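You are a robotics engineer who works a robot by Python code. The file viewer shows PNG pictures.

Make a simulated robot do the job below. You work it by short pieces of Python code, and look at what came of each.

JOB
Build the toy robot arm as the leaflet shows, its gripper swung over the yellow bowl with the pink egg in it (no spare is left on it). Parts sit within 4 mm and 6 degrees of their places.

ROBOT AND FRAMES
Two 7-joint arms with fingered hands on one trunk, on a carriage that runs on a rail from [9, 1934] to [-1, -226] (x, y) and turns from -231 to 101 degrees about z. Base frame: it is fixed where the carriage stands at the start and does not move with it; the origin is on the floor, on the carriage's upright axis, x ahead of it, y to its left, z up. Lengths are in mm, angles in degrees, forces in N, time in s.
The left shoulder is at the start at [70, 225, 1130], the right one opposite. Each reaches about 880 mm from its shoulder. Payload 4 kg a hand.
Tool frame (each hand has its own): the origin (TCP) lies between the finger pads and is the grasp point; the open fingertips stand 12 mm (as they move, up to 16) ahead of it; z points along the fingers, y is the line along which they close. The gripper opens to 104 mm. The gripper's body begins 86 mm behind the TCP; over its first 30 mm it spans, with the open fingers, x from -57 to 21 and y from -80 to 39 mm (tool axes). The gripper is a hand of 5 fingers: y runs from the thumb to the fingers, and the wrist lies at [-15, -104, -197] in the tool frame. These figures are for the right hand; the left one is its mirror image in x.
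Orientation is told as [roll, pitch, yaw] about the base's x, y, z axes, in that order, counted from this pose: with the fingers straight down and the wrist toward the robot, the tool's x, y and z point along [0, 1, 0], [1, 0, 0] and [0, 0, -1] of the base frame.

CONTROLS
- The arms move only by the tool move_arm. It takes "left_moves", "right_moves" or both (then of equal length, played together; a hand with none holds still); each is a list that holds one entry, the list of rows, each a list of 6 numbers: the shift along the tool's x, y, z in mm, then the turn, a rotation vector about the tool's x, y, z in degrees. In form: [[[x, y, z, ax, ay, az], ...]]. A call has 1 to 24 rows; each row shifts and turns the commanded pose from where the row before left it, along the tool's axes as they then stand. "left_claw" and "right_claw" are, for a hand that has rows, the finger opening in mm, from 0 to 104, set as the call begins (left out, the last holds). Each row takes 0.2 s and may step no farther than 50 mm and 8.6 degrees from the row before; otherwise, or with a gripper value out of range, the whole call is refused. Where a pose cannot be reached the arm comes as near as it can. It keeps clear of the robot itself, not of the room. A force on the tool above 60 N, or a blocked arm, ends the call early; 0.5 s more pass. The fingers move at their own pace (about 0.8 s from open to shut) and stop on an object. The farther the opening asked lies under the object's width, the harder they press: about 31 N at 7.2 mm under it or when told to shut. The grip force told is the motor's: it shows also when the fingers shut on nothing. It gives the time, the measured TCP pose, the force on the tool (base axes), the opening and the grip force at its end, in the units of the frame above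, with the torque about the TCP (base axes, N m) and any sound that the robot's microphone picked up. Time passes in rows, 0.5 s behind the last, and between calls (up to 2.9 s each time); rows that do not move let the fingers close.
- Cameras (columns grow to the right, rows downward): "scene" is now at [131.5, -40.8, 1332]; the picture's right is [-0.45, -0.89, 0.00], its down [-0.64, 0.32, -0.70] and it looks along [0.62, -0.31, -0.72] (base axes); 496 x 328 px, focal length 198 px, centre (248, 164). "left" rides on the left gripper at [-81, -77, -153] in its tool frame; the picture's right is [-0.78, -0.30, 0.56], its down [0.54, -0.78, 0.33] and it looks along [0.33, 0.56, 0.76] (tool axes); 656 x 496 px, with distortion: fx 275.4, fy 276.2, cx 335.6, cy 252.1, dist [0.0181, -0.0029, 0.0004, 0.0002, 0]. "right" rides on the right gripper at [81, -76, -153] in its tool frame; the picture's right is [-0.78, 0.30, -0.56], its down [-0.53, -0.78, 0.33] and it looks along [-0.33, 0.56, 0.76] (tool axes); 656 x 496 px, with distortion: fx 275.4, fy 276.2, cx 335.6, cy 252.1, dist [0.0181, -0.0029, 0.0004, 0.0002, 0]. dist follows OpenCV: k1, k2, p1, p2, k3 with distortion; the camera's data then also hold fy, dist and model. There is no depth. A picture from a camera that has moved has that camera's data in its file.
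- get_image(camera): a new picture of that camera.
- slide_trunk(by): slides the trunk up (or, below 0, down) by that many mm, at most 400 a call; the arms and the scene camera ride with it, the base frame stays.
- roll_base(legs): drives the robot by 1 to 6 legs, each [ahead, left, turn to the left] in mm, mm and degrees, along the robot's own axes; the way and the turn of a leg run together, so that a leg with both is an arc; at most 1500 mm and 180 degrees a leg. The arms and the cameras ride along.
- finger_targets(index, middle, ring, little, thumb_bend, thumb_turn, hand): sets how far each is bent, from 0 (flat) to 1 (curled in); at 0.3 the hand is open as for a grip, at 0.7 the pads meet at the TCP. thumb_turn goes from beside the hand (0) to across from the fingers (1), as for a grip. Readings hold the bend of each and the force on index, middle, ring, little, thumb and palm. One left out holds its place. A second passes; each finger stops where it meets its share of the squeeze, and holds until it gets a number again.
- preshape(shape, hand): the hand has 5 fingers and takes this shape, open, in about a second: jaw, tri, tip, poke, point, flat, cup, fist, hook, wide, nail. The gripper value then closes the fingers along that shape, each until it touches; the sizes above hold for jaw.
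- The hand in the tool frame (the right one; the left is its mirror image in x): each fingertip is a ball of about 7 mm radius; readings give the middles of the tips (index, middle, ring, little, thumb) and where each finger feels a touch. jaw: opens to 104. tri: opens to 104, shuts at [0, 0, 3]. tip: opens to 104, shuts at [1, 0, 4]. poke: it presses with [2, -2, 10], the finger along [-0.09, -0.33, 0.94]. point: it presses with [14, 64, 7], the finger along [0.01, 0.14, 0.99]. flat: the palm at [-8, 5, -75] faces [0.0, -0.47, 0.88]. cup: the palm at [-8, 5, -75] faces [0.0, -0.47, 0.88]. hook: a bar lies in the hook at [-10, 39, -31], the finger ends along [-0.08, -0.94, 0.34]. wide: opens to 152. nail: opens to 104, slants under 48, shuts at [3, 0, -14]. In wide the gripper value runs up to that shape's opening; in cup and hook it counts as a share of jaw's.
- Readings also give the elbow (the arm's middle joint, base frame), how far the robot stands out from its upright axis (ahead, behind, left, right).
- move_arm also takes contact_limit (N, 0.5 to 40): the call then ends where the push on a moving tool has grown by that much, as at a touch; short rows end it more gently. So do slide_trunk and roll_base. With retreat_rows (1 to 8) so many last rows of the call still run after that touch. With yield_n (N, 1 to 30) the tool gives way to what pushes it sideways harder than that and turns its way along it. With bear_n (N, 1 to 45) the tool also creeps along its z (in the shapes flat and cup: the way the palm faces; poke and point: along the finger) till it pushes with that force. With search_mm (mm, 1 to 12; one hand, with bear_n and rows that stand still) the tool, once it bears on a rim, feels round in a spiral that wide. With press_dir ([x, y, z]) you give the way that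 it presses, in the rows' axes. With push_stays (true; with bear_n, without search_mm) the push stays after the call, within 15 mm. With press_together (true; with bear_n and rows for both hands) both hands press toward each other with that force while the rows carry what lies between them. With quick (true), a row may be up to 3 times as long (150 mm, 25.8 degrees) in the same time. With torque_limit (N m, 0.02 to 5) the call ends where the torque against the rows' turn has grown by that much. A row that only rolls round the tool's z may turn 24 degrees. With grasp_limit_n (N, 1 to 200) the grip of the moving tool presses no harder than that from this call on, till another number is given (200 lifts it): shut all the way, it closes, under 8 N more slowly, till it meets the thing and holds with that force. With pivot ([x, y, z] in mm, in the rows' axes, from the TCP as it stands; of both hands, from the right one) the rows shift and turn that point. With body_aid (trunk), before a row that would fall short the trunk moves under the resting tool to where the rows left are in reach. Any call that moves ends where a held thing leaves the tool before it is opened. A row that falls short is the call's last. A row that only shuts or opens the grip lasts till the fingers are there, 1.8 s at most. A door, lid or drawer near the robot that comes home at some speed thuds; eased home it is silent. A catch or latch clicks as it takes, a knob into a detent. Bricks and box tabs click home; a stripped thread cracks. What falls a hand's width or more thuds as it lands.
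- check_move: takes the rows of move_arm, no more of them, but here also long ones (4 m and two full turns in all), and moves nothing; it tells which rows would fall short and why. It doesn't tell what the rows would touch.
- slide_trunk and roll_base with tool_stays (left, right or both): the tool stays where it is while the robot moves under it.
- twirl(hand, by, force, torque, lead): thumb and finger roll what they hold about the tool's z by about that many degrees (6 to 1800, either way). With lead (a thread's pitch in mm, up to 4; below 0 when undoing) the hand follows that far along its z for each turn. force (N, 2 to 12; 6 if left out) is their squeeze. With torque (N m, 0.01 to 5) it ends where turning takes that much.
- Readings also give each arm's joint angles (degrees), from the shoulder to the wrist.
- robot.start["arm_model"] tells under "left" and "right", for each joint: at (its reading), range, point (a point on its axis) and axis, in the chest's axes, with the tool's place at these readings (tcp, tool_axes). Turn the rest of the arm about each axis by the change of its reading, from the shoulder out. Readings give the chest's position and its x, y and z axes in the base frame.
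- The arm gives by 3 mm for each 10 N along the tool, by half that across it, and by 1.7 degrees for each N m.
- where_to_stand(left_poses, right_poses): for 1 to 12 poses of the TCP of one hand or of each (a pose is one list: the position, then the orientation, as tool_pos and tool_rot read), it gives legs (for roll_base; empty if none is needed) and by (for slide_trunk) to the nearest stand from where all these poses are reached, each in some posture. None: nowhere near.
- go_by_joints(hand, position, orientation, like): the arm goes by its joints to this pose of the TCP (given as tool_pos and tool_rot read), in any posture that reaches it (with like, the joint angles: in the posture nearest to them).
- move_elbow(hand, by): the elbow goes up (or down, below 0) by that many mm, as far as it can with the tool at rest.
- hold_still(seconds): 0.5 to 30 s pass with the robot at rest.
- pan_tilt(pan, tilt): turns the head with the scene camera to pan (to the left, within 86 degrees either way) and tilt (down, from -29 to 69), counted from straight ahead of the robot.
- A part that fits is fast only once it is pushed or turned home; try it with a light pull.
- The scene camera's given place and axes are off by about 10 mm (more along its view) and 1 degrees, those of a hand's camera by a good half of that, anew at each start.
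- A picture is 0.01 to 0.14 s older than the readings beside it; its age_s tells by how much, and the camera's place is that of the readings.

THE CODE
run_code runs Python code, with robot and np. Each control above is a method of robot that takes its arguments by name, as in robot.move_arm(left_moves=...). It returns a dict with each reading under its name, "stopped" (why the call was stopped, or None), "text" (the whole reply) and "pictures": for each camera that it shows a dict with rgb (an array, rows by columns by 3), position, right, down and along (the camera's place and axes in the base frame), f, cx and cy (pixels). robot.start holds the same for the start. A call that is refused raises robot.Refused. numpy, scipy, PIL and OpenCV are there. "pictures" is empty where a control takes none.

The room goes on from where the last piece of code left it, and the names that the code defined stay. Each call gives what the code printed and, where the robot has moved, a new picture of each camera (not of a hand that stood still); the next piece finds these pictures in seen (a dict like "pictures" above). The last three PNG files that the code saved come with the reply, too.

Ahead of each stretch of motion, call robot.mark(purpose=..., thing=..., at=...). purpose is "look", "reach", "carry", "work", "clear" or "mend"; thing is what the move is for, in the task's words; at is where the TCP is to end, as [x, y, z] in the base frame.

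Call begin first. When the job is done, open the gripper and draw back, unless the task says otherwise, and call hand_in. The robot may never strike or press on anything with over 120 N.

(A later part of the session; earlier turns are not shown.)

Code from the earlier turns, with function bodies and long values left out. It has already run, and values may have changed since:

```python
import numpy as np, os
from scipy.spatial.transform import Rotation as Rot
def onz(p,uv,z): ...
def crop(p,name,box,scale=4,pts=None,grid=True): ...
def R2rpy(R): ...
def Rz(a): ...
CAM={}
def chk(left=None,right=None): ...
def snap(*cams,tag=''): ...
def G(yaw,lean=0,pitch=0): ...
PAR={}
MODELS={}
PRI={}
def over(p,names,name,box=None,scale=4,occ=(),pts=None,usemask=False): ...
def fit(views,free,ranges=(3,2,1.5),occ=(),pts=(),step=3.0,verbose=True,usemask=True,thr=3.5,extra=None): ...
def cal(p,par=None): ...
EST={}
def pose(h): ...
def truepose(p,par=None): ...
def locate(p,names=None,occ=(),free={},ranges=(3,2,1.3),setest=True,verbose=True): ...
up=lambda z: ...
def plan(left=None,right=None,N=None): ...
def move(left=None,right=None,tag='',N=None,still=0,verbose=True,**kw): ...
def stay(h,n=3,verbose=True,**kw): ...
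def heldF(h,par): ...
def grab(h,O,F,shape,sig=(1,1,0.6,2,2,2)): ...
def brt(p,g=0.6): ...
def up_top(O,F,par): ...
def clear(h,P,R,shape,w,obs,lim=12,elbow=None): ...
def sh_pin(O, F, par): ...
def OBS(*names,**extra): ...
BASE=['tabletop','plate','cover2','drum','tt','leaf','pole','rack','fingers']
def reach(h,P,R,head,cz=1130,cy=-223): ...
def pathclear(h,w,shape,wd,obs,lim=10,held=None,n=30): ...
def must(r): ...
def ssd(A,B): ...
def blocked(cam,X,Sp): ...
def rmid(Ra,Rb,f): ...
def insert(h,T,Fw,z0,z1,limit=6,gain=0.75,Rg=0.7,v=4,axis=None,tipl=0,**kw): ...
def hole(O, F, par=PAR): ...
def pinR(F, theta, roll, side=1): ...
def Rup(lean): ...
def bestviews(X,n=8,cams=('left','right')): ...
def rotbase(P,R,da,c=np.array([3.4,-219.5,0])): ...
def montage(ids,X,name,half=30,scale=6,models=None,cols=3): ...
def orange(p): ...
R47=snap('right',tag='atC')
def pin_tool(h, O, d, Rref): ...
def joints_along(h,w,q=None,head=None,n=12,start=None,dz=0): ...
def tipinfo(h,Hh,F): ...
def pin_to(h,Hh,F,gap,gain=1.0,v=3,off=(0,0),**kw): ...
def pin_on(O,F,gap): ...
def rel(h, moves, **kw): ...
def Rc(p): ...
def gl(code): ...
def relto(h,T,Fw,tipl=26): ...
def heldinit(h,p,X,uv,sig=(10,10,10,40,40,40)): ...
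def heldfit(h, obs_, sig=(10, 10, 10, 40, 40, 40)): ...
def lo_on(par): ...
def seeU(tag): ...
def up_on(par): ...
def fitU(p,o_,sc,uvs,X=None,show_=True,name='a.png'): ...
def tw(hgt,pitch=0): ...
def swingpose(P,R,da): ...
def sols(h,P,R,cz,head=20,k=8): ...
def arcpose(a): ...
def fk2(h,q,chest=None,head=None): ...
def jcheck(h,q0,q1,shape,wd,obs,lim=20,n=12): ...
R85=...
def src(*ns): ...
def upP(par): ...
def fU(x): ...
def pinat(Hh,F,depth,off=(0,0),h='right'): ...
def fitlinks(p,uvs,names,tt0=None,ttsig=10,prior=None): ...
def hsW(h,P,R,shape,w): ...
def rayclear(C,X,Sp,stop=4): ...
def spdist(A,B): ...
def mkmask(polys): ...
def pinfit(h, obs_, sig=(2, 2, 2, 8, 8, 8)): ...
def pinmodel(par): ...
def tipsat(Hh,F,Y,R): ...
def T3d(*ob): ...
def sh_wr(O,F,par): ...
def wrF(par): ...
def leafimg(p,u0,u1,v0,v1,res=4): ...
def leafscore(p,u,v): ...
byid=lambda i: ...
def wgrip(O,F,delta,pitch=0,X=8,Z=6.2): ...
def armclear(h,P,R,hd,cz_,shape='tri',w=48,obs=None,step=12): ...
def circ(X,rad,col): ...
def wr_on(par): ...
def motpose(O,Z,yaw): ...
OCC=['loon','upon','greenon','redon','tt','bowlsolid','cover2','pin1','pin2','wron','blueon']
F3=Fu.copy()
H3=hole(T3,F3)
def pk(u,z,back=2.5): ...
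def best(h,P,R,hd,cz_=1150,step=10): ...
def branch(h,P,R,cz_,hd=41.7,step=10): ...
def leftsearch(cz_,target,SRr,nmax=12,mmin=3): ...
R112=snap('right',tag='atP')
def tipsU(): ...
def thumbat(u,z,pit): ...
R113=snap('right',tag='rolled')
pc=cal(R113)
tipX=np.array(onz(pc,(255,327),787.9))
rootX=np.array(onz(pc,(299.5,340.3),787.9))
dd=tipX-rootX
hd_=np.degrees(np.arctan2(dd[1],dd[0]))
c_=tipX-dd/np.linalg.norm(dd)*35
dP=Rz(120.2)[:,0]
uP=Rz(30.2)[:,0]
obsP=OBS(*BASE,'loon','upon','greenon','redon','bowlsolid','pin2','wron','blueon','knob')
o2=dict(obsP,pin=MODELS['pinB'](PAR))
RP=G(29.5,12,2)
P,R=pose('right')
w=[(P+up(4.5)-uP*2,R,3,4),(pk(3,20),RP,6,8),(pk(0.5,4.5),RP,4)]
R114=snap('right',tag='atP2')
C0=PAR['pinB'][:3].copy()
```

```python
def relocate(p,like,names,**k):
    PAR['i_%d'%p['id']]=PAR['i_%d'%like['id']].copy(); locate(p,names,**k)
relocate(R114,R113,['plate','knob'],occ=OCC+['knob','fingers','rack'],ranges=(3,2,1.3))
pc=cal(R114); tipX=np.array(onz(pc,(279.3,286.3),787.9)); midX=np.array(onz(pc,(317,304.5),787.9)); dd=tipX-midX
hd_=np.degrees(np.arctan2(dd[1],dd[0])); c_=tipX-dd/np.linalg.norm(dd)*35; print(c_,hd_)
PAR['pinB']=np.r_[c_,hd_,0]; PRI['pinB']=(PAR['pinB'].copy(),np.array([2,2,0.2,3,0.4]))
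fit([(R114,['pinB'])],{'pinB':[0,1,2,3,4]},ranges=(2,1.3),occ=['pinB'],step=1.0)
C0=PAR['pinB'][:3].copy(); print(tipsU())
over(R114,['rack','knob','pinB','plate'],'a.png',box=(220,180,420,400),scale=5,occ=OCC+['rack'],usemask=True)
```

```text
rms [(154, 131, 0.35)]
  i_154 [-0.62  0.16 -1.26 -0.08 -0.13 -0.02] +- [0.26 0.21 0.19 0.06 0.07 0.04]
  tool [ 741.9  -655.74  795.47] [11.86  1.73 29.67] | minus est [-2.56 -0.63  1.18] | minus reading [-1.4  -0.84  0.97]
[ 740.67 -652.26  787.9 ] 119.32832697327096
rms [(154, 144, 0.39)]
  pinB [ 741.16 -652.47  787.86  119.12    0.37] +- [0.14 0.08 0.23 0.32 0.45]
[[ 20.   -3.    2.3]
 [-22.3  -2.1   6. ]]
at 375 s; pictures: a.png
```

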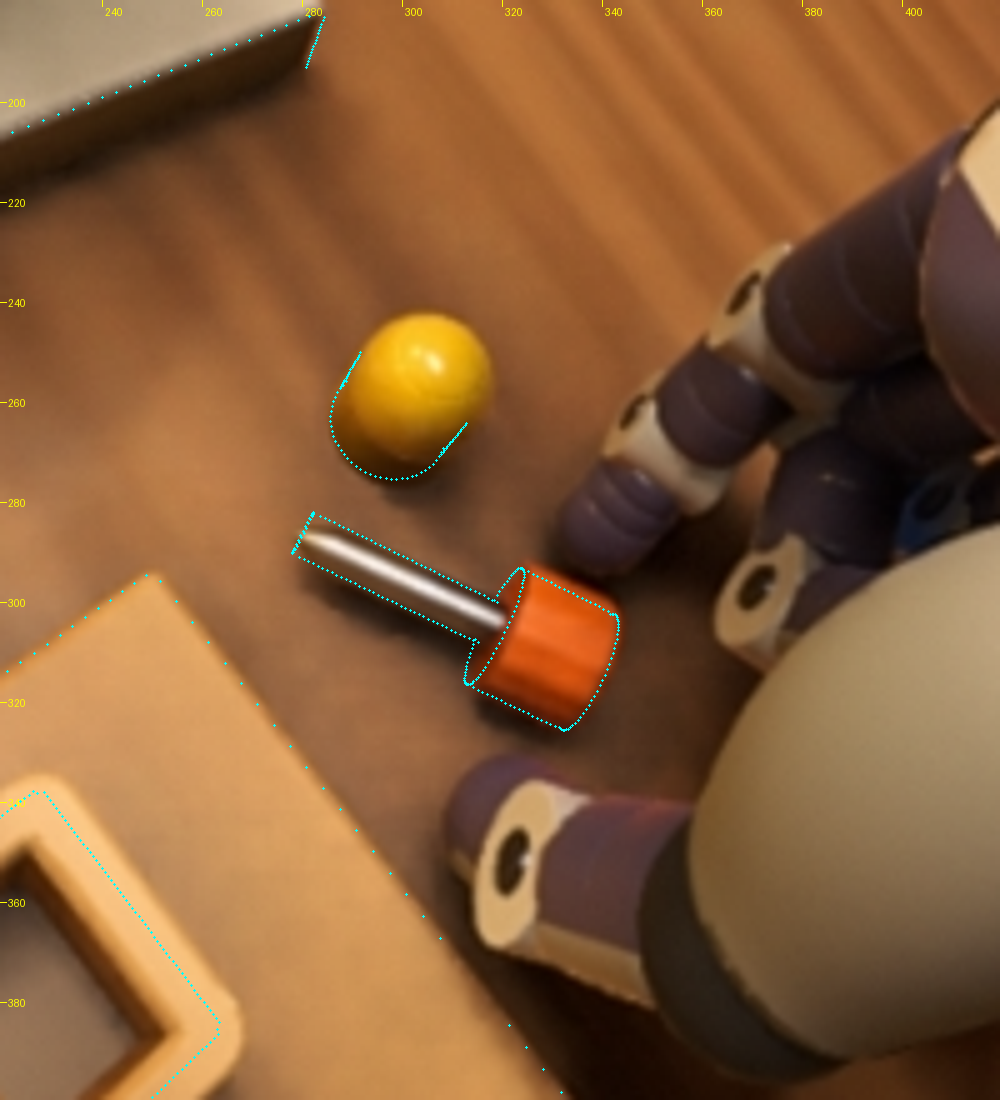

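```python
r=rel('right',[(uP*1.0-up(2.3),2)],contact_limit=3)
stay('right',5,right_claw=0,grasp_limit_n=12)
R115=snap('right',tag='gripP'); R115['mask']=R85['mask']
relocate(R115,R114,['plate','knob'],occ=OCC+['knob','fingers','rack'],ranges=(3,2,1.3))
PRI['pinB']=(PAR['pinB'].copy(),np.array([2,2,0.3,3,0.7]))
fit([(R115,['pinB'])],{'pinB':[0,1,2,3,4]},ranges=(3,2,1.3),occ=['pinB'],step=1.0)
C0=PAR['pinB'][:3].copy(); print(tipsU())
over(R115,['rack','knob','pinB','plate'],'a.png',box=(240,230,400,380),scale=7,occ=OCC+['rack'],usemask=False)
```

```text
>> []
t 376.2 stopped: None chest [-0.7, -222.4, 1081.3] [-4.2, -220.5, 41.7]
right [742.3, -653.1, 793.1] [11.8, 1.7, 29.7] F [-0.2, -0.2, 0.0] M [-0.01, 0.0, -0.03] w 26.4 gf 0.1 tip ff [0.0, 0.0, 0.0, 0.0, 0.0, 0.0] 
   q [93.8, 97.5, -121.1, 36.9, 150.4, -63.6, -62.3] el [404.0, -615.3, 1071.6]
   tips [-0.6, 21.2, 4.6] [0.4, -21.2, 2.4]
t 378.2 stopped: None chest [-0.7, -222.5, 1081.3] [-4.2, -220.5, 41.7]
right [742.8, -654.3, 793.6] [11.7, 1.8, 29.7] F [0.0, 0.1, 0.1] M [0.01, -0.02, -0.01] w 12.9 gf 11.9 tip ff [11.8, 0.0, 0.1, 0.0, 11.7, 0.0] 
   q [93.8, 97.4, -121.2, 36.7, 150.6, -63.7, -62.5] el [404.3, -616.9, 1069.9]
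   tips [[1.3, 11.9, 3.9], [-7.6, -2.7, -58.2], [0.3, -14.6, 3.6]]
rms [(155, 130, 0.34)]
  i_155 [-0.74 -0.09 -0.64 -0.11 -0.11  0.03] +- [0.26 0.2  0.18 0.06 0.07 0.04]
  tool [ 741.99 -655.3   793.68] [11.85  1.77 29.66] | minus est [-0.81 -1.    0.08] | minus reading [-0.81 -1.    0.08]
rms [(155, 135, 0.47)]
  pinB [ 741.21 -653.13  787.69  116.75    1.09] +- [0.18 0.07 0.32 0.33 0.53]
[[ 11.4  -0.3   2.1]
 [-15.1  -1.1   3. ]]
at 378 s; pictures: scene, right, a.png
```

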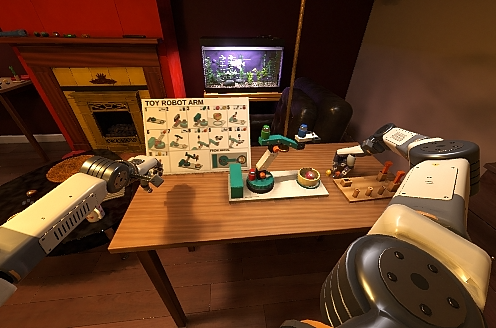

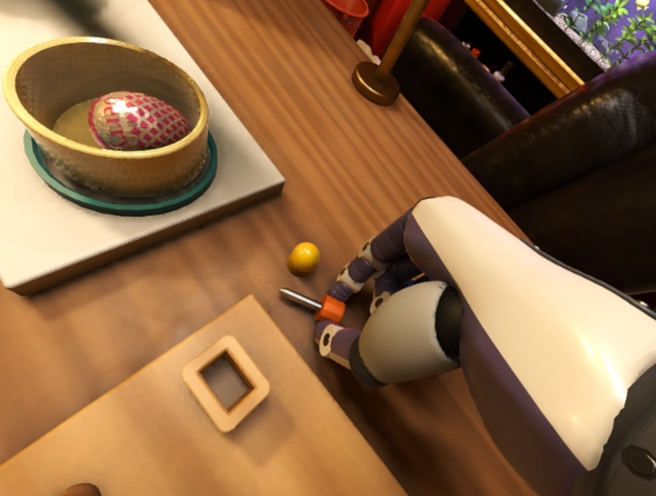

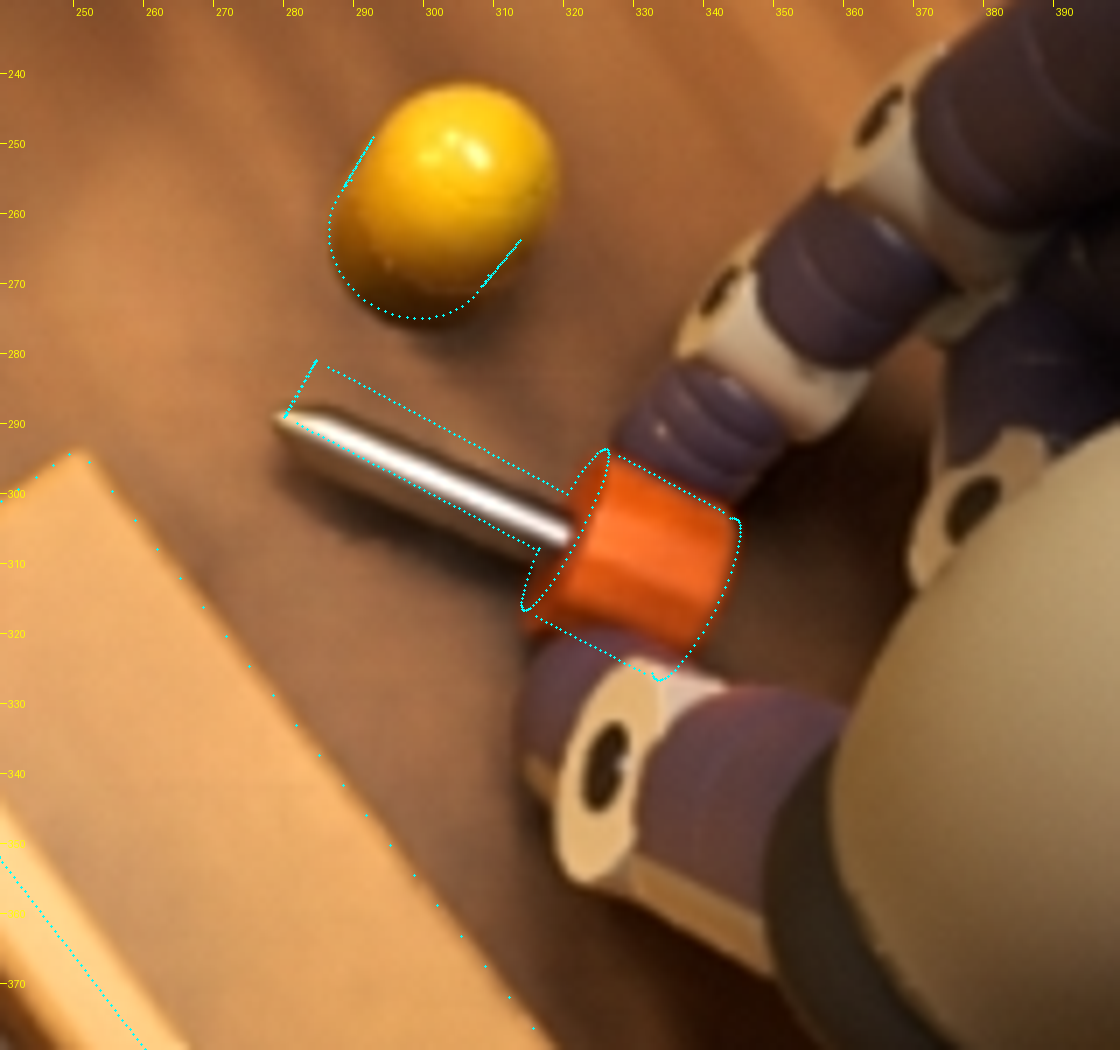

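```python
pc=cal(R115); tipX=np.array(onz(pc,(278.5,289.3),787.9)); midX=np.array(onz(pc,(318,306.3),787.9)); dd=(tipX-midX)/np.linalg.norm(tipX-midX)
hd_=np.degrees(np.arctan2(dd[1],dd[0])); c_=tipX-dd*35; print(c_,hd_)
Fp=np.stack([[0,0,-1.],np.cross(dd,[0,0,-1.]),dd],1)
grab('right',c_,Fp,sh_pin,sig=(1,1,1,3,3,3)); print(heldF('right',PAR))
over(R115,['held_right'],'a.png',box=(260,260,370,350),scale=8,occ=[],usemask=False)
R3=pinR(F3,78,-12,1); P3h,R3=pin_tool('right',H3-F3[:,1]*(35+12),F3[:,1],R3); print(P3h,R2rpy(R3))
P,R=pose('right')
w=[(P+up(25),R,8,10),(np.array([715,-650,900.]),rmid(R,R3,0.15),35,50),(np.array([660,-570,965.]),rmid(R,R3,0.6),40,50),(P3h-F3[:,1]*22+np.array([0,-8,4.]),R3,25,15),(P3h,R3,8)]
pathclear('right',w,'tip',14,obsP,35,held=True,n=40)
q_=joints_along('right',w,n=12); print(len(plan(None,w)['right']))
```

```text
[ 739.83 -652.63  787.9 ] 121.82778455884734
(array([ 2.13, -0.37,  6.36]), array([[-0.21, -0.04,  0.98],
       [ 0.03, -1.  , -0.04],
       [ 0.98,  0.02,  0.21]]))
[ 665.96 -470.23  954.3 ] [ 12.07 -10.23 -80.89]
path: [(2.9, ('held', 'tabletop'), 0), (5.9, ('index', 'tabletop'), 0), (6.8, ('thumb', 'tabletop'), 0), (12.0, ('held', 'upon'), 39), (12.7, ('thumb', 'rack'), 0), (13.2, ('held', 'rack'), 0), (16.0, ('held', 'knob'), 0), (17.1, ('held', 'wron'), 39), (17.5, ('index', 'knob'), 0), (29.1, ('held', 'blueon'), 39), (30.5, ('index', 'wron'), 39), (35.0, ('thumb', 'knob'), 0)]
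[ 742. -655.  803.] [  95.   99. -118.   38.  145.  -65.  -60.] [ 401. -620. 1069.] 638
[ 741. -655.  819.] [  92.  100. -110.   39.  141.  -66.  -58.] [ 395. -624. 1073.] 635
[ 719. -648.  883.] [ 81. 114. -89.  65. 123. -57. -30.] [ 322. -662. 1101.] 578
[ 703. -631.  913.] [ 71. 123. -83.  83. 113. -46.  -4.] [ 279. -670. 1138.] 522
[ 688. -610.  932.] [ 63. 129. -78.  97.  96. -39.  29.] [ 255. -666. 1177.] 469
[ 673. -587.  949.] [ 60. 132. -73. 108.  76. -46.  63.] [ 244. -663. 1193.] 420
[ 662. -563.  959.] [ 57. 130. -68. 116.  64. -60.  88.] [ 255. -659. 1199.] 383
[ 654. -537.  962.] [ 54. 125. -61. 121.  60. -77. 107.] [ 288. -653. 1195.] 362
[ 649. -509.  960.] [ 49. 117. -53. 121.  59. -95. 123.] [ 337. -640. 1181.] 358
[ 648. -484.  958.] [  45.  105.  -45.  118.   59. -114.  135.] [ 389. -621. 1145.] 373
[ 659. -474.  956.] [  38.  103.  -38.  116.   59. -114.  136.] [ 402. -612. 1144.] 384
[ 666. -470.  954.] [  34.  103.  -34.  115.   59. -113.  136.] [ 407. -608. 1144.] 390
23
at 378 s; pictures: a.png
```

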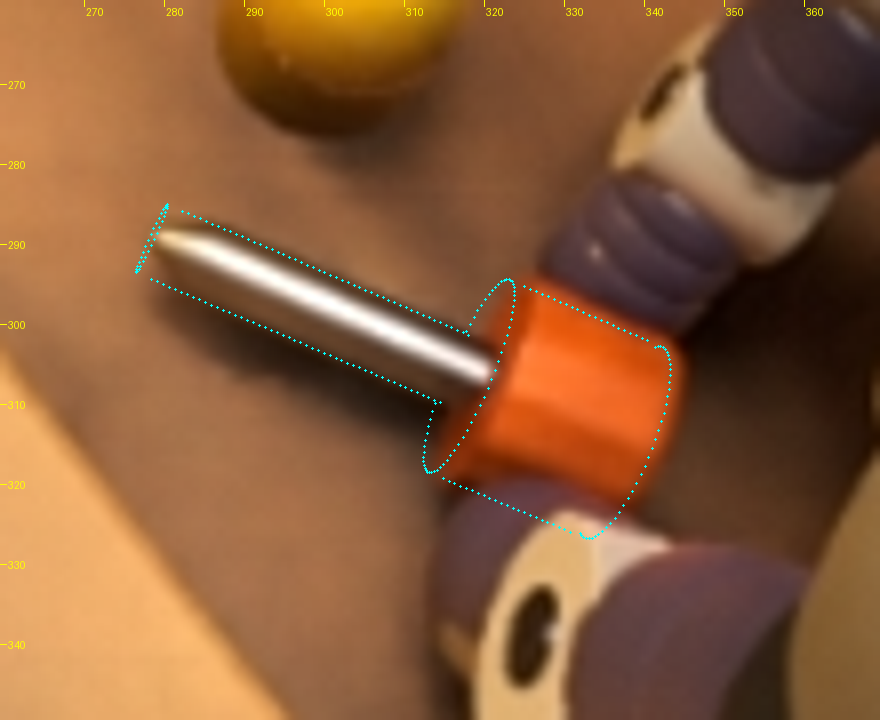

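```python
RLv=G(-22,0,-47); Cv=np.array([478,-205,975.]); PLv=Cv-RLv@CAM['left'][0]
v=CAM['left'][1].T@(RLv.T@(H3-Cv)); print(PLv,335+275*v[0]/v[2],252+276*v[1]/v[2],reach('left',PLv,RLv,41.7,1081)[:3])
PL,RL=pose('left')
wl=[(np.array([668,-50,925.]),rmid(RL,RLv,0.45),25,60),(PLv,RLv,20)]
pathclear('left',wl,'tri',50,obsP,45)
SRr=hsW('right',P3h,R3,'tip',14); SL=hsW('left',PLv,RLv,'tri',50); print(spdist(SL,SRr),[round(rayclear(Cv,H3-F3[:,1]*k,np.r_[SRr,SL])) for k in (0,12,20)])
r=chk(left=wl,right=w)
```

```text
[ 660.6  -190.73  925.81] 551.3941389944441 87.21431390329934 (np.float64(4.7358764702171925), np.float64(578.8629525050256), array([ 73.39, -18.26, -87.97,  64.77,  -0.11, -19.91,  73.81]))
path: []
134.95153167038066 [20, 14, 9]
check (23 rows): every row is in reach
left fingertips at the last pose, as now bent (base frame): [[680.0, -208.0, 947.0], [687.0, -191.0, 947.0], [628.0, -150.0, 959.0], [627.0, -138.0, 962.0], [642.0, -183.0, 900.0]]
right fingertips at the last pose, as now bent (base frame): [[671.0, -481.0, 952.0], [645.0, -460.0, 1007.0], [627.0, -459.0, 1010.0], [614.0, -461.0, 1012.0], [665.0, -455.0, 948.0]]
at 378 s; pictures: scene
```

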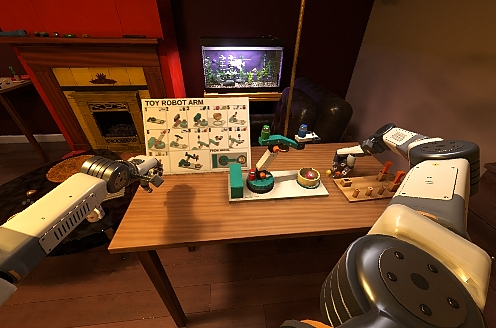

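```python
robot.mark(purpose='carry',thing='pin 3',at=[float(x) for x in P3h+F3[:,1]*36])
must(move(left=wl,right=w,still=1))
L116,R116=snap('left','right',tag='hover3'); R116['mask']=R85['mask']; L116['mask']=mkmask([[(0,295),(50,295),(175,215),(235,180),(280,188),(330,205),(360,250),(335,285),(300,285),(335,330),(385,330),(385,370),(330,392),(270,375),(235,360),(215,420),(160,470),(160,496),(0,496)]])
crop(brt(L116,0.7),'a.png',(400,0,656,250),5)
```

```text
t 383.5 stopped: None chest [-0.8, -222.4, 1081.4] [-4.2, -220.5, 41.7]
left [660.7, -190.7, 927.3] [0.2, -47.1, -22.2] F [0.0, 0.9, 1.0] M [0.02, 0.0, 0.01] w 49.8 gf 0.1 tri ff [0.0, 0.0, 0.1, 0.0, 0.0, 0.0] 
   q [70.1, -18.4, -83.9, 64.8, 3.4, -20.2, 64.6] el [212.2, 95.6, 972.9]
right [666.6, -470.6, 954.7] [12.0, -10.3, -80.8] F [0.7, -0.6, -0.2] M [-0.02, -0.01, 0.0] w 13.0 gf 11.9 tip ff [11.7, 0.0, 0.0, 0.0, 11.7, 0.0] 
   q [17.8, 109.3, -24.5, 114.4, 65.0, -106.1, 139.7] el [403.4, -596.2, 1185.1]
at 384 s; pictures: scene, right, left, a.png
```

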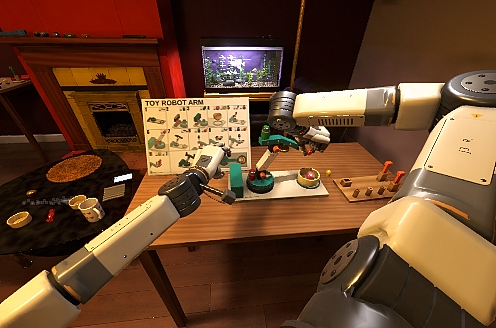

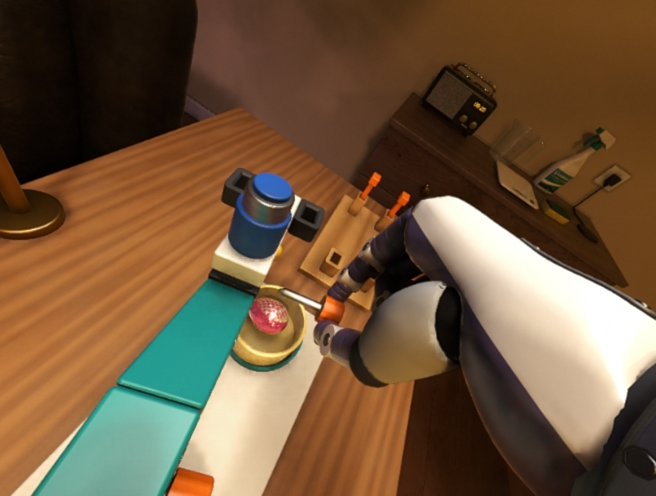

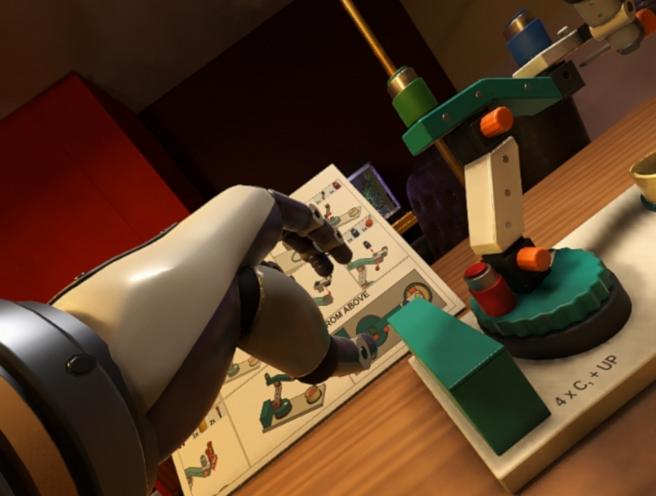

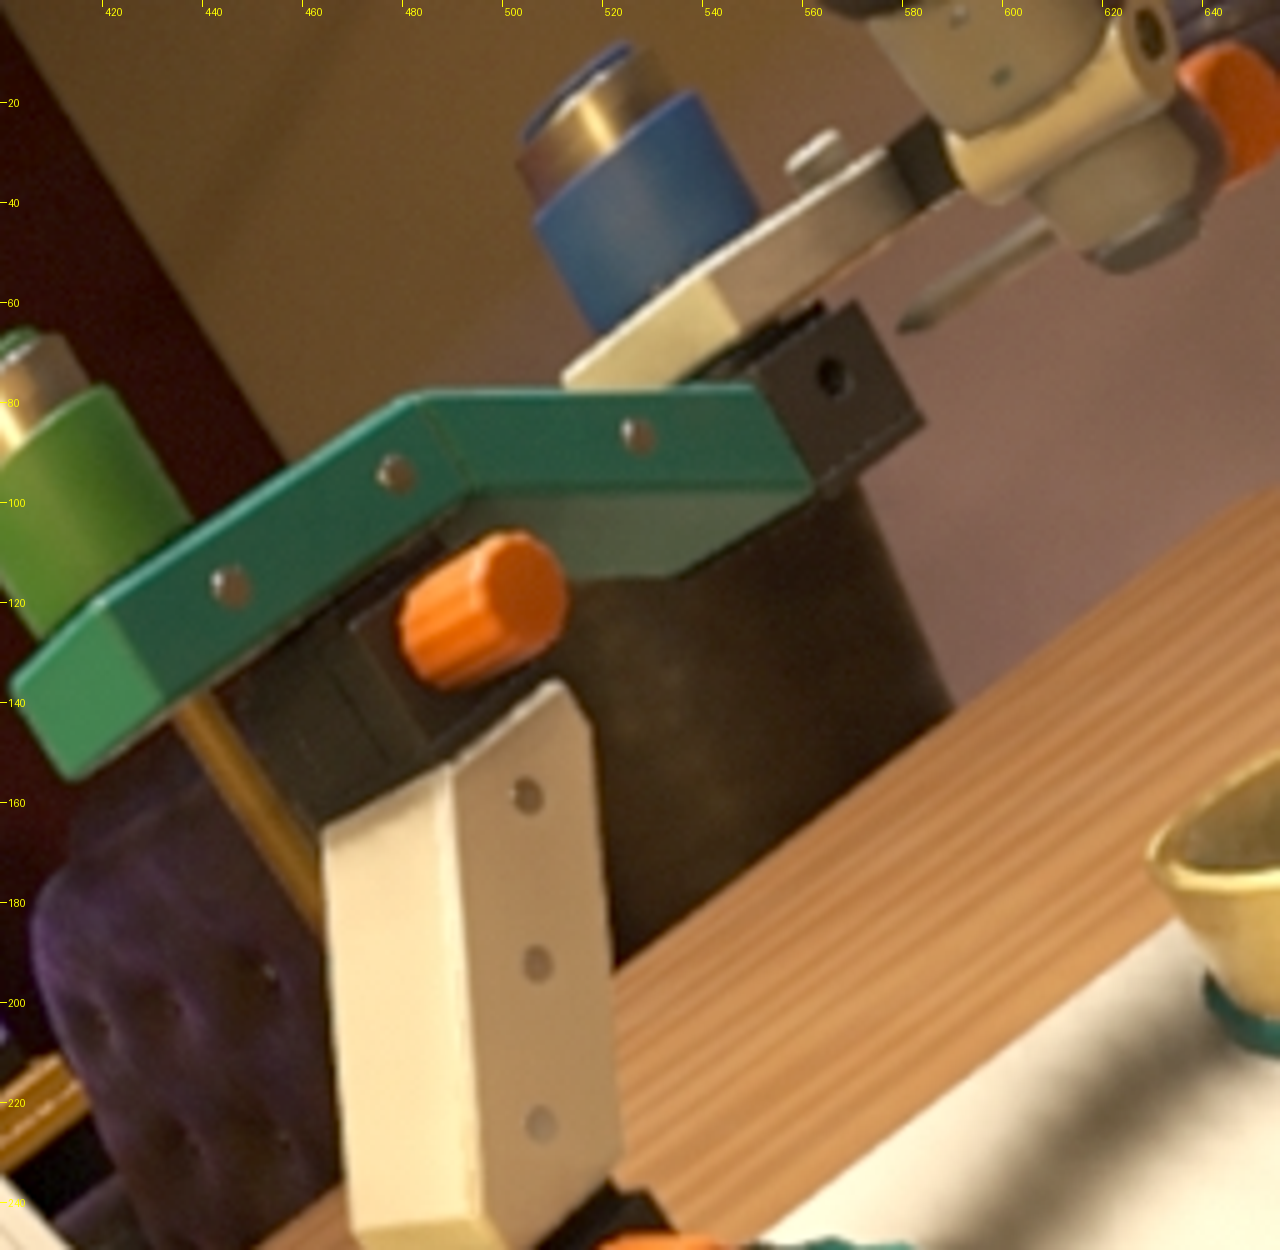

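```python
locate(L116,['plate','leaf','cover2','drum'],occ=OCC,ranges=(8,5,3,2,1.3))
locate(R116,['plate','rack','table'] if False else ['plate','rack'],occ=OCC+['rack','held_right'],ranges=(4,3,2,1.3))
PRI['upT']=(np.array([-0.8,1.0,0,0]),np.array([0.8,1.5,1.5,3.]))
fit([(L116,['loon','upon','wron','blueon','greenon','redon','pin1','tt']),(R116,['upon','wron','blueon','plate','rack'])],{'tt':[0],'loT':[1,2,3],'upT':[0,1,2,3],'wrT':[0,1,2,3],'i_%d'%R116['id']:[0,1,2,3,4,5]},ranges=(3,2,1.5,1.2),occ=OCC+['rack'],step=2)
EST['right']=truepose(R116); print(EST['right'][0]-R116['P'])
Ou,Fu=up_on(PAR); T3=up_top(Ou,Fu,PAR); F3=Fu.copy(); H3=hole(T3,F3); print(H3,np.degrees(Rot.from_matrix(Fu).as_euler('ZYX')))
over(brt(L116,0.6),['upon','wron','blueon','pinw'],'a.png',box=(495,0,656,120),scale=8,occ=OCC)
over(brt(R116,0.7),['upon','wron','blueon','held_right','plate','rack'],'b.png',box=(190,160,400,390),scale=5,occ=OCC+['rack'])
tipinfo('right',H3,F3)
```

```text
rms [(156, 546, 0.29)]
  i_156 [ 0.63  1.22 -1.78  0.03 -0.07 -0.06] +- [0.15 0.15 0.1  0.03 0.02 0.02]
  tool [ 659.74 -190.71  926.39] [  0.11 -47.11 -22.03] | minus est [-0.9   0.01 -0.02] | minus reading [-0.96 -0.01 -0.91]
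rms [(157, 184, 0.22)]
  i_157 [ 0.98  0.44 -0.39 -0.11  0.11 -0.11] +- [0.33 0.31 0.34 0.04 0.05 0.05]
  tool [ 666.39 -470.63  954.43] [ 11.95 -10.27 -80.84] | minus est [ 0.17 -0.25 -0.03] | minus reading [-0.21 -0.03 -0.27]
rms [(156, 918, 0.42), (157, 1054, 0.35)]
  tt [-78.32] +- [0.16]
  loT [ 0.99  0.86 -2.08 -2.22] +- [0.07 0.11 0.27]
  upT [-1.46  1.15  1.19  1.7 ] +- [0.08 0.08 0.16 0.24]
  wrT [ 0.88  0.44 -0.07  0.58] +- [0.08 0.07 0.13 0.07]
  i_157 [ 0.1   0.76  0.59 -0.09  0.2  -0.27] +- [0.12 0.22 0.1  0.03 0.02 0.04]
[ 0.   -0.4  -1.32]
[ 715.09 -461.19  947.68] [-78.89   2.07  -0.87]
tip-hole [  0.91 -11.1   -0.53] dir [-0.24  0.34] head [  1.06 -46.1   -0.73]
at 384 s; pictures: a.png, b.png
```

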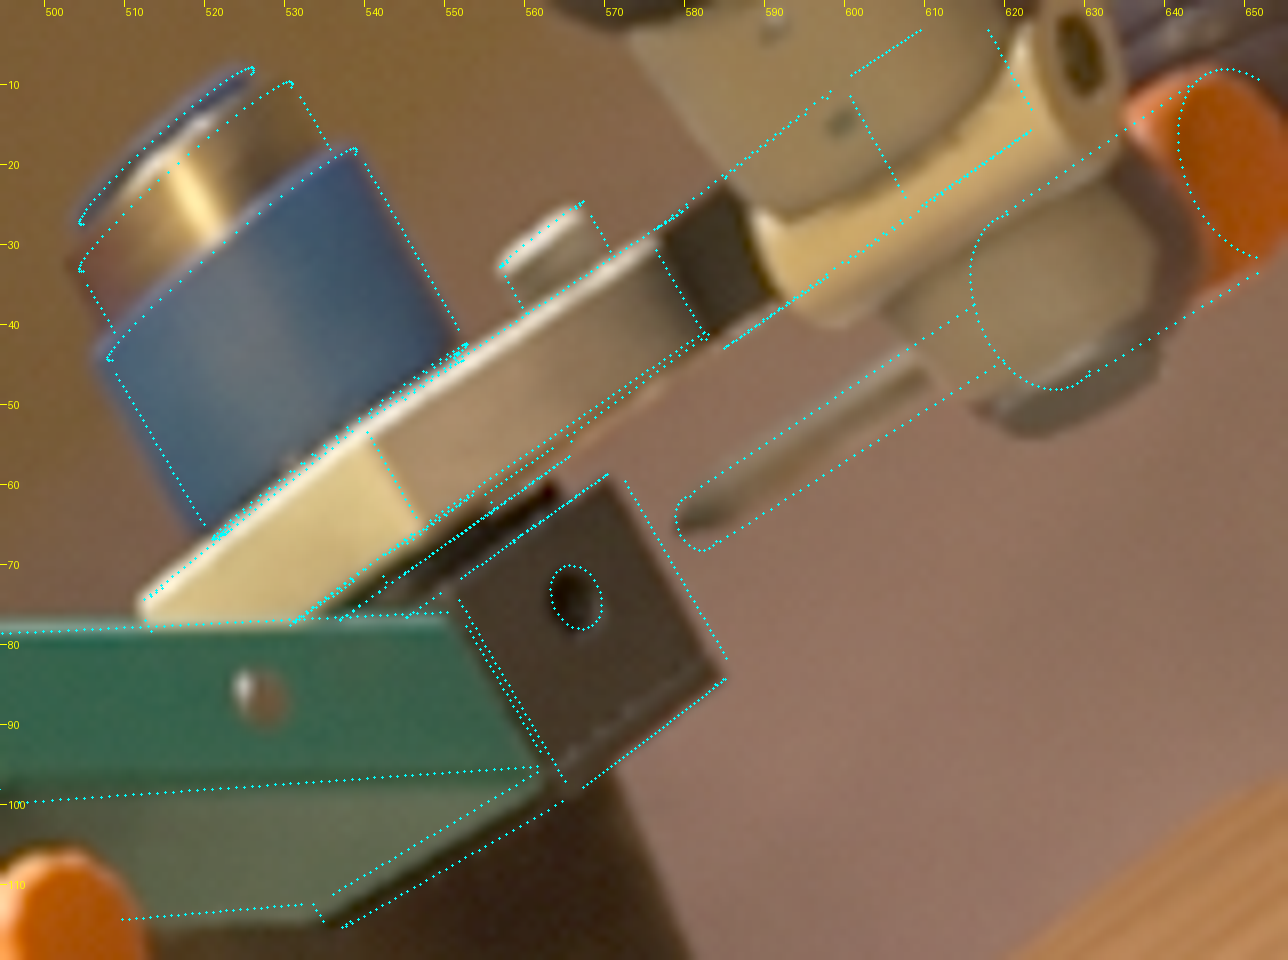

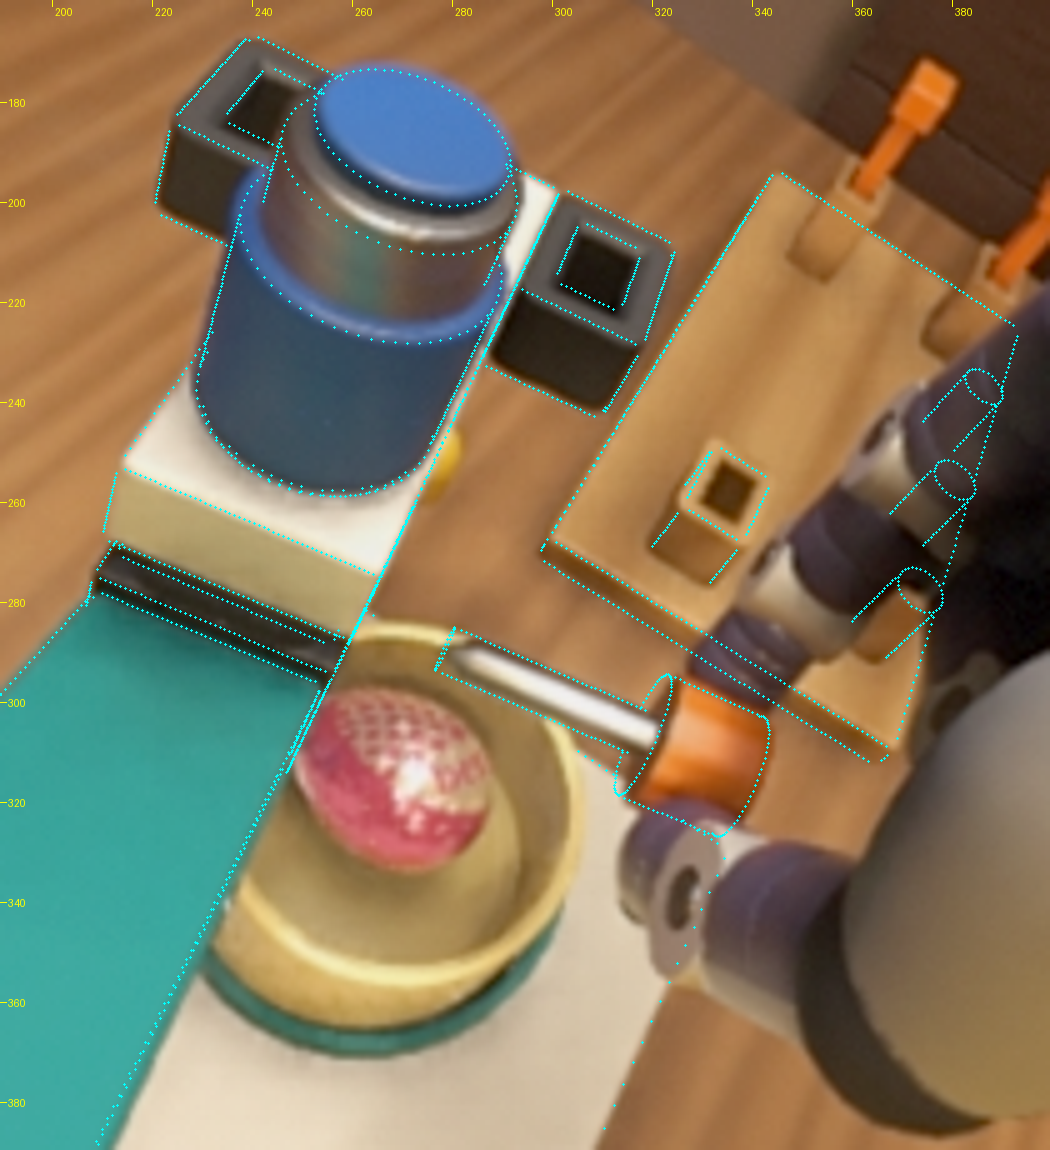

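```python
must(move(right=[(*pinat(H3,F3,-3.0,(0.1,0.3)),2.5)],still=1))
L117,R117=snap('left','right',tag='gap3c'); R117['mask']=R85['mask']; L117['mask']=L116['mask']
relocate(L117,L116,['plate','leaf','cover2','drum'],occ=OCC,ranges=(3,2,1.3))
relocate(R117,R116,['plate','rack','upon','wron'],occ=OCC+['rack','held_right'],ranges=(4,3,2,1.3))
tipinfo('right',H3,F3)
over(brt(L117,0.5),['upon','wron','pinw'],'a.png',box=(535,20,635,110),scale=11,occ=OCC)
over(brt(R117,0.7),['upon','wron','blueon','held_right','plate','rack'],'b.png',box=(200,200,380,370),scale=5,occ=OCC+['rack'])
```

```text
t 385.2 stopped: None chest [-2.3, -221.9, 1082.2] [-4.2, -220.5, 41.7]
right [675.1, -466.8, 954.7] [11.9, -10.3, -80.8] F [-0.4, -0.1, -0.1] M [-0.04, 0.02, -0.01] w 13.0 gf 11.8 tip ff [11.4, 0.0, 0.1, 0.0, 11.4, 0.0] 
   q [10.0, 112.9, -20.6, 112.7, 68.0, -101.5, 141.2] el [405.4, -578.7, 1213.0]
rms [(158, 547, 0.29)]
  i_158 [ 0.65  1.24 -1.82  0.03 -0.07 -0.07] +- [0.15 0.15 0.1  0.03 0.02 0.02]
  tool [ 659.79 -190.61  926.43] [  0.07 -47.11 -22.  ] | minus est [0.05 0.1  0.05] | minus reading [-0.91  0.09 -0.97]
rms [(159, 490, 0.47)]
  i_159 [ 1.86  0.04 -0.71 -0.16  0.07  0.03] +- [0.1  0.09 0.09 0.03 0.03 0.02]
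  tool [ 674.6  -467.06  955.34] [ 12.03 -10.4  -80.83] | minus est [-0.1   0.76  0.85] | minus reading [-0.5  -0.26  0.64]
tip-hole [-1.44 -2.51  1.65] dir [-0.2   0.59] head [ -1.32 -37.51   1.29]
at 385 s; pictures: scene, right, a.png, b.png
```

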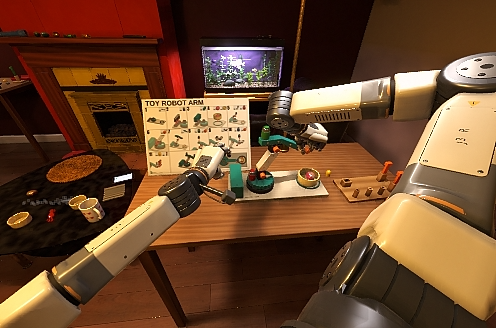

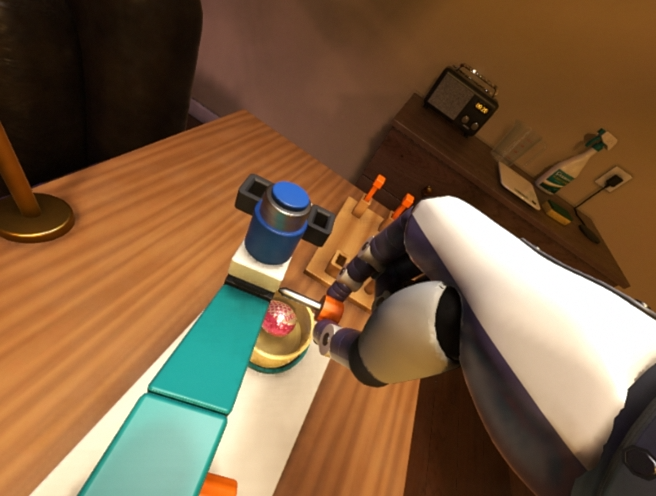

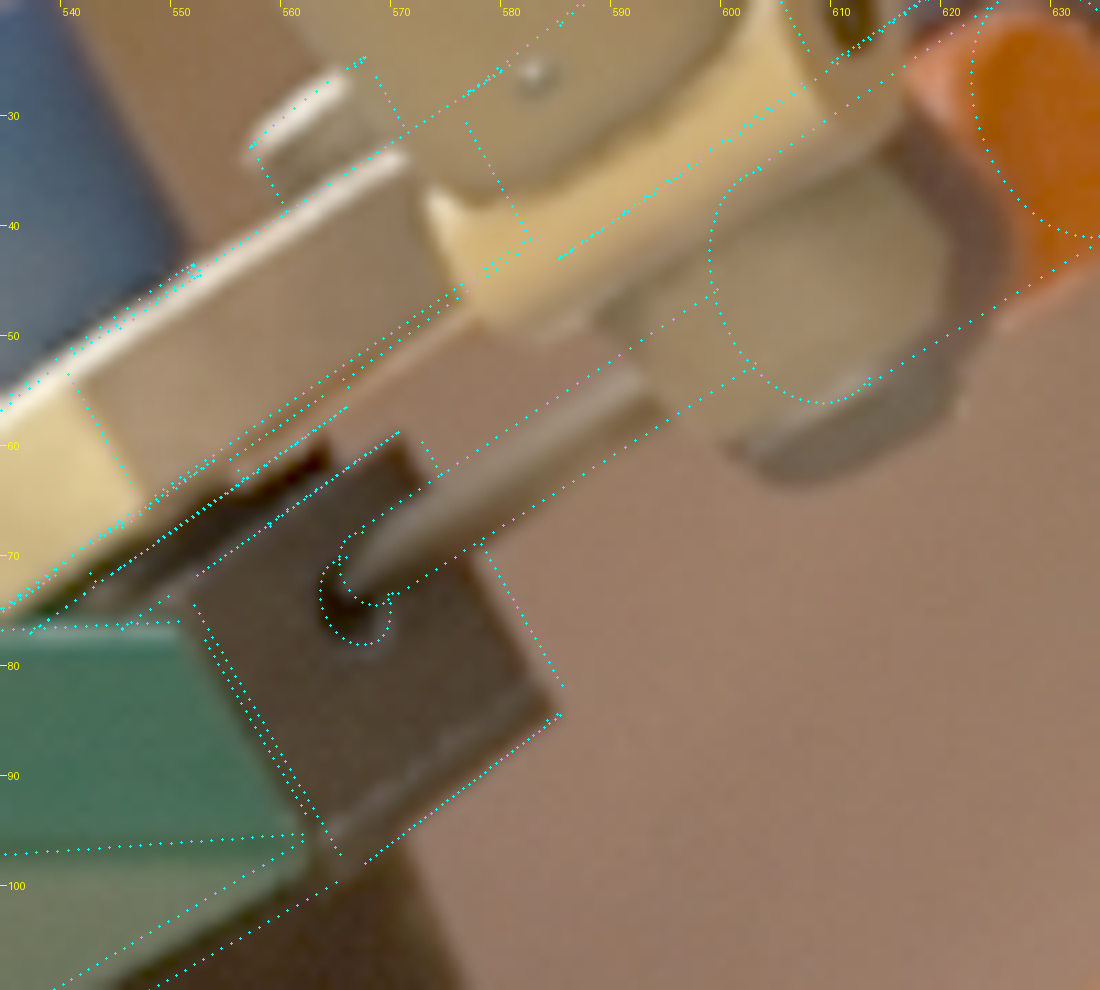

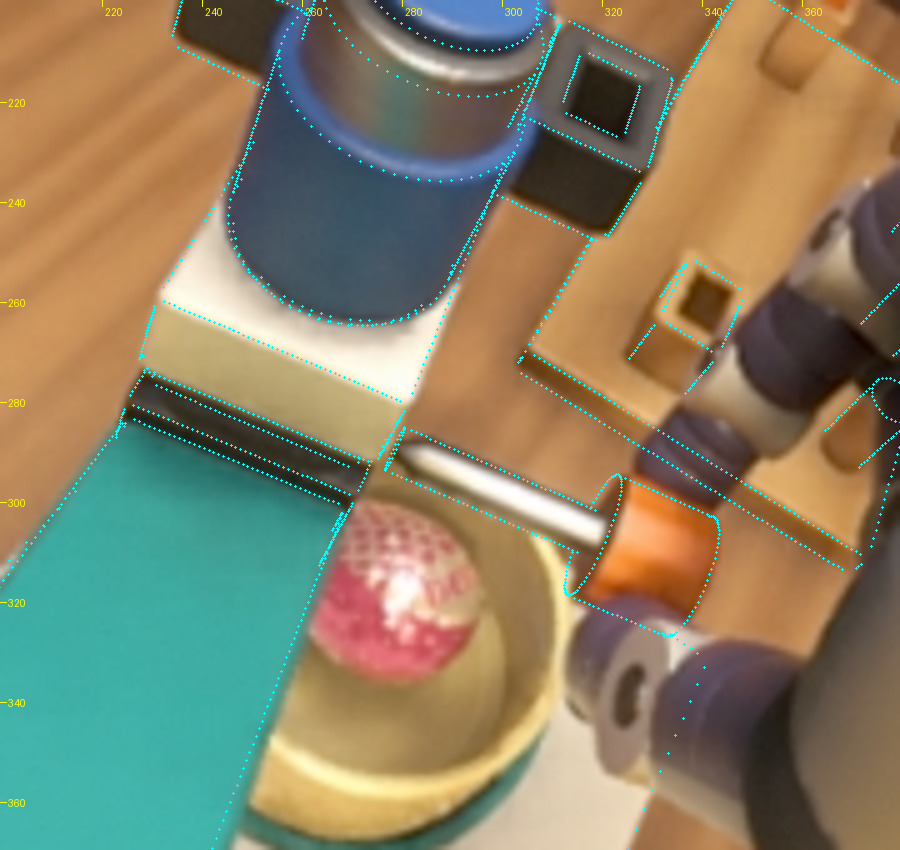

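```python
must(move(right=[(*pinat(H3,F3,-2.0,(-0.2,0.45)),0.8)],still=1))
L118,R118=snap('left','right',tag='gap3d'); R118['mask']=R85['mask']; L118['mask']=L116['mask']
relocate(L118,L117,['plate','leaf','cover2','drum'],occ=OCC,ranges=(3,2,1.3))
relocate(R118,R117,['plate','rack','upon','wron'],occ=OCC+['rack','held_right'],ranges=(3,2,1.3))
tipinfo('right',H3,F3)
over(brt(L118,0.5),['upon','wron','pinw'],'a.png',box=(535,20,635,110),scale=11,occ=OCC)
```

```text
t 385.9 stopped: None chest [-2.2, -222.0, 1082.2] [-4.2, -220.6, 41.7]
right [674.9, -468.0, 952.6] [11.0, -10.5, -81.1] F [-0.6, -1.4, 0.2] M [-0.01, 0.01, -0.01] w 13.0 gf 12.4 tip ff [11.5, 0.1, 0.1, 0.1, 11.5, 0.0] 
   q [8.5, 112.4, -19.1, 111.6, 68.4, -102.5, 140.4] el [409.9, -583.0, 1206.1]
rms [(160, 551, 0.29)]
  i_160 [ 0.73  1.14 -1.83  0.05 -0.07 -0.06] +- [0.15 0.15 0.1  0.03 0.02 0.02]
  tool [ 659.79 -190.72  926.5 ] [  0.11 -47.11 -22.02] | minus est [ 0.   -0.11  0.07] | minus reading [-1.01 -0.02 -0.8 ]
rms [(161, 478, 0.46)]
  i_161 [ 2.21  0.11 -0.03 -0.08 -0.14  0.14] +- [0.1  0.09 0.09 0.03 0.03 0.03]
  tool [ 675.34 -467.59  954.11] [ 11.16 -10.44 -81.17] | minus est [0.17 0.42 0.38] | minus reading [0.44 0.41 1.51]
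tip-hole [-0.37 -1.96 -0.11] dir [ 0.34 -0.25] head [ -0.58 -36.96   0.04]
at 386 s; pictures: scene, a.png
```

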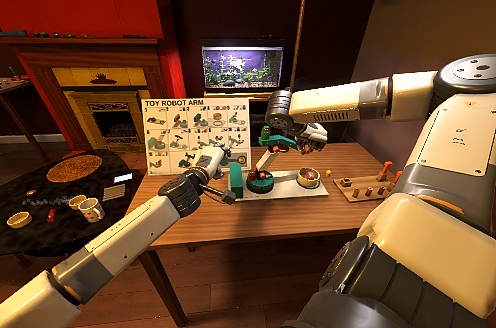

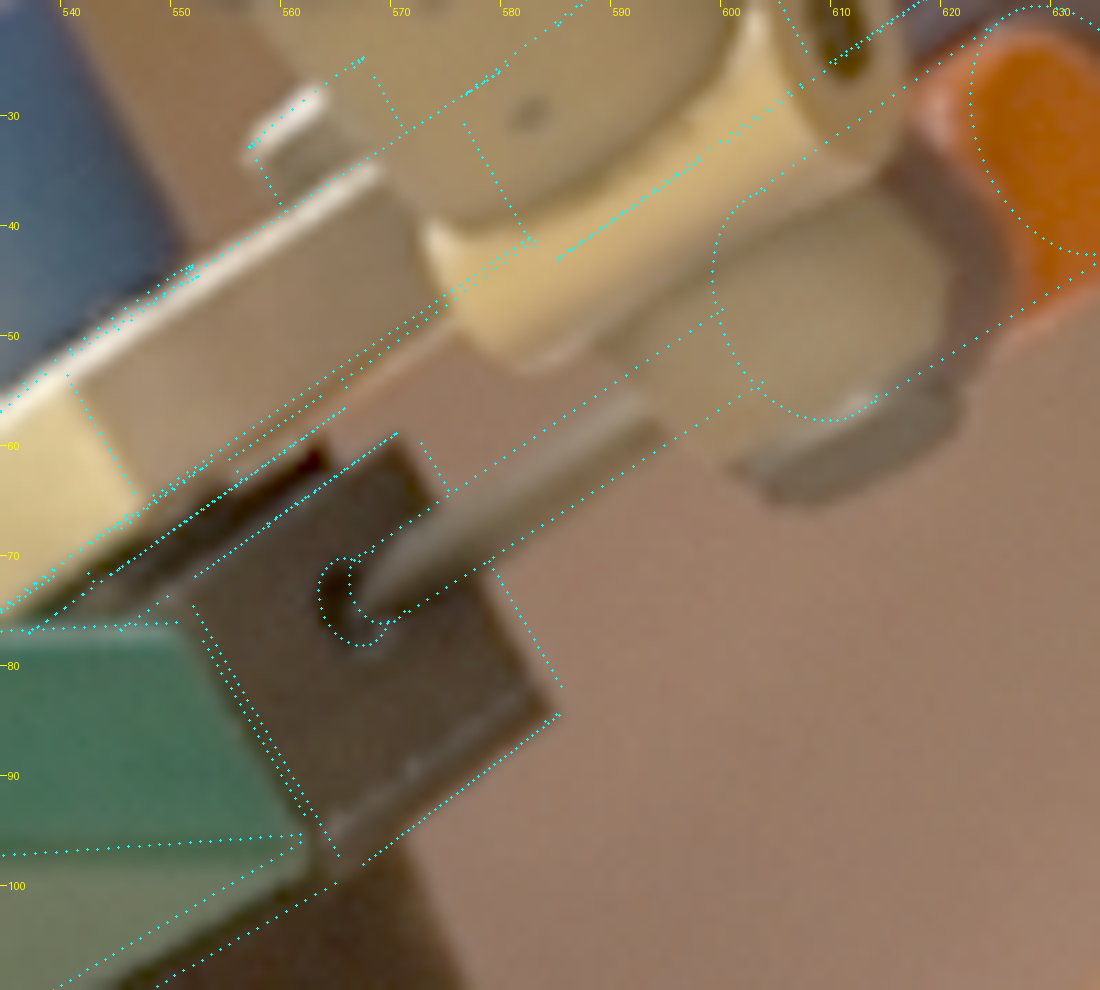

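```python
robot.mark(purpose='work',thing='pin 3',at=[float(x) for x in pinat(H3,F3,22)[0]])
r=move(right=[(*pinat(H3,F3,11,(-0.2,0.1)),1.3)],contact_limit=2.2)
L119,R119=snap('left','right',tag='in3'); R119['mask']=R85['mask']; L119['mask']=L116['mask']
relocate(L119,L118,['plate','leaf','cover2','drum'],occ=OCC,ranges=(3,2,1.3))
relocate(R119,R118,['plate','rack'],occ=OCC+['rack','held_right'],ranges=(4,3,2,1.3))
tipinfo('right',H3,F3)
over(brt(L119,0.5),['upon','wron','pinw','blueon'],'a.png',box=(505,0,635,110),scale=9,occ=OCC)
over(brt(R119,0.7),['upon','wron','blueon','held_right','plate','rack'],'b.png',box=(200,180,400,390),scale=4.5,occ=OCC+['rack'])
```

```text
(off target by [ 2.4  -0.91 -1.54] 0.2 )
t 388.4 stopped: None chest [-1.8, -221.9, 1080.9] [-4.2, -220.6, 41.7]
right [690.5, -466.4, 952.4] [11.4, -10.6, -80.8] F [0.3, 0.2, 0.8] M [-0.02, 0.03, 0.02] w 13.0 gf 12.3 tip ff [11.4, 0.0, 0.1, 0.0, 11.5, 0.0] 
   q [5.2, 112.2, -16.1, 109.2, 67.7, -101.5, 139.2] el [418.5, -577.7, 1205.8]
rms [(162, 550, 0.29)]
  i_162 [ 0.68  1.2  -1.79  0.04 -0.07 -0.06] +- [0.15 0.15 0.1  0.03 0.02 0.02]
  tool [ 659.92 -190.64  926.35] [  0.09 -47.1  -22.01] | minus est [ 0.13  0.08 -0.15] | minus reading [-0.88  0.06 -0.95]
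rms [(163, 150, 0.25)]
  i_163 [ 0.65  0.52 -0.03 -0.08 -0.   -0.16] +- [0.34 0.31 0.33 0.05 0.05 0.05]
  tool [ 689.54 -466.83  952.76] [ 11.33 -10.51 -80.65] | minus est [-0.96 -0.43  0.36] | minus reading [-0.96 -0.43  0.36]
tip-hole [ 1.29 12.16 -1.08] dir [-0.22 -0.11] head [  1.42 -22.84  -1.01]
at 388 s; pictures: scene, right, a.png, b.png
```

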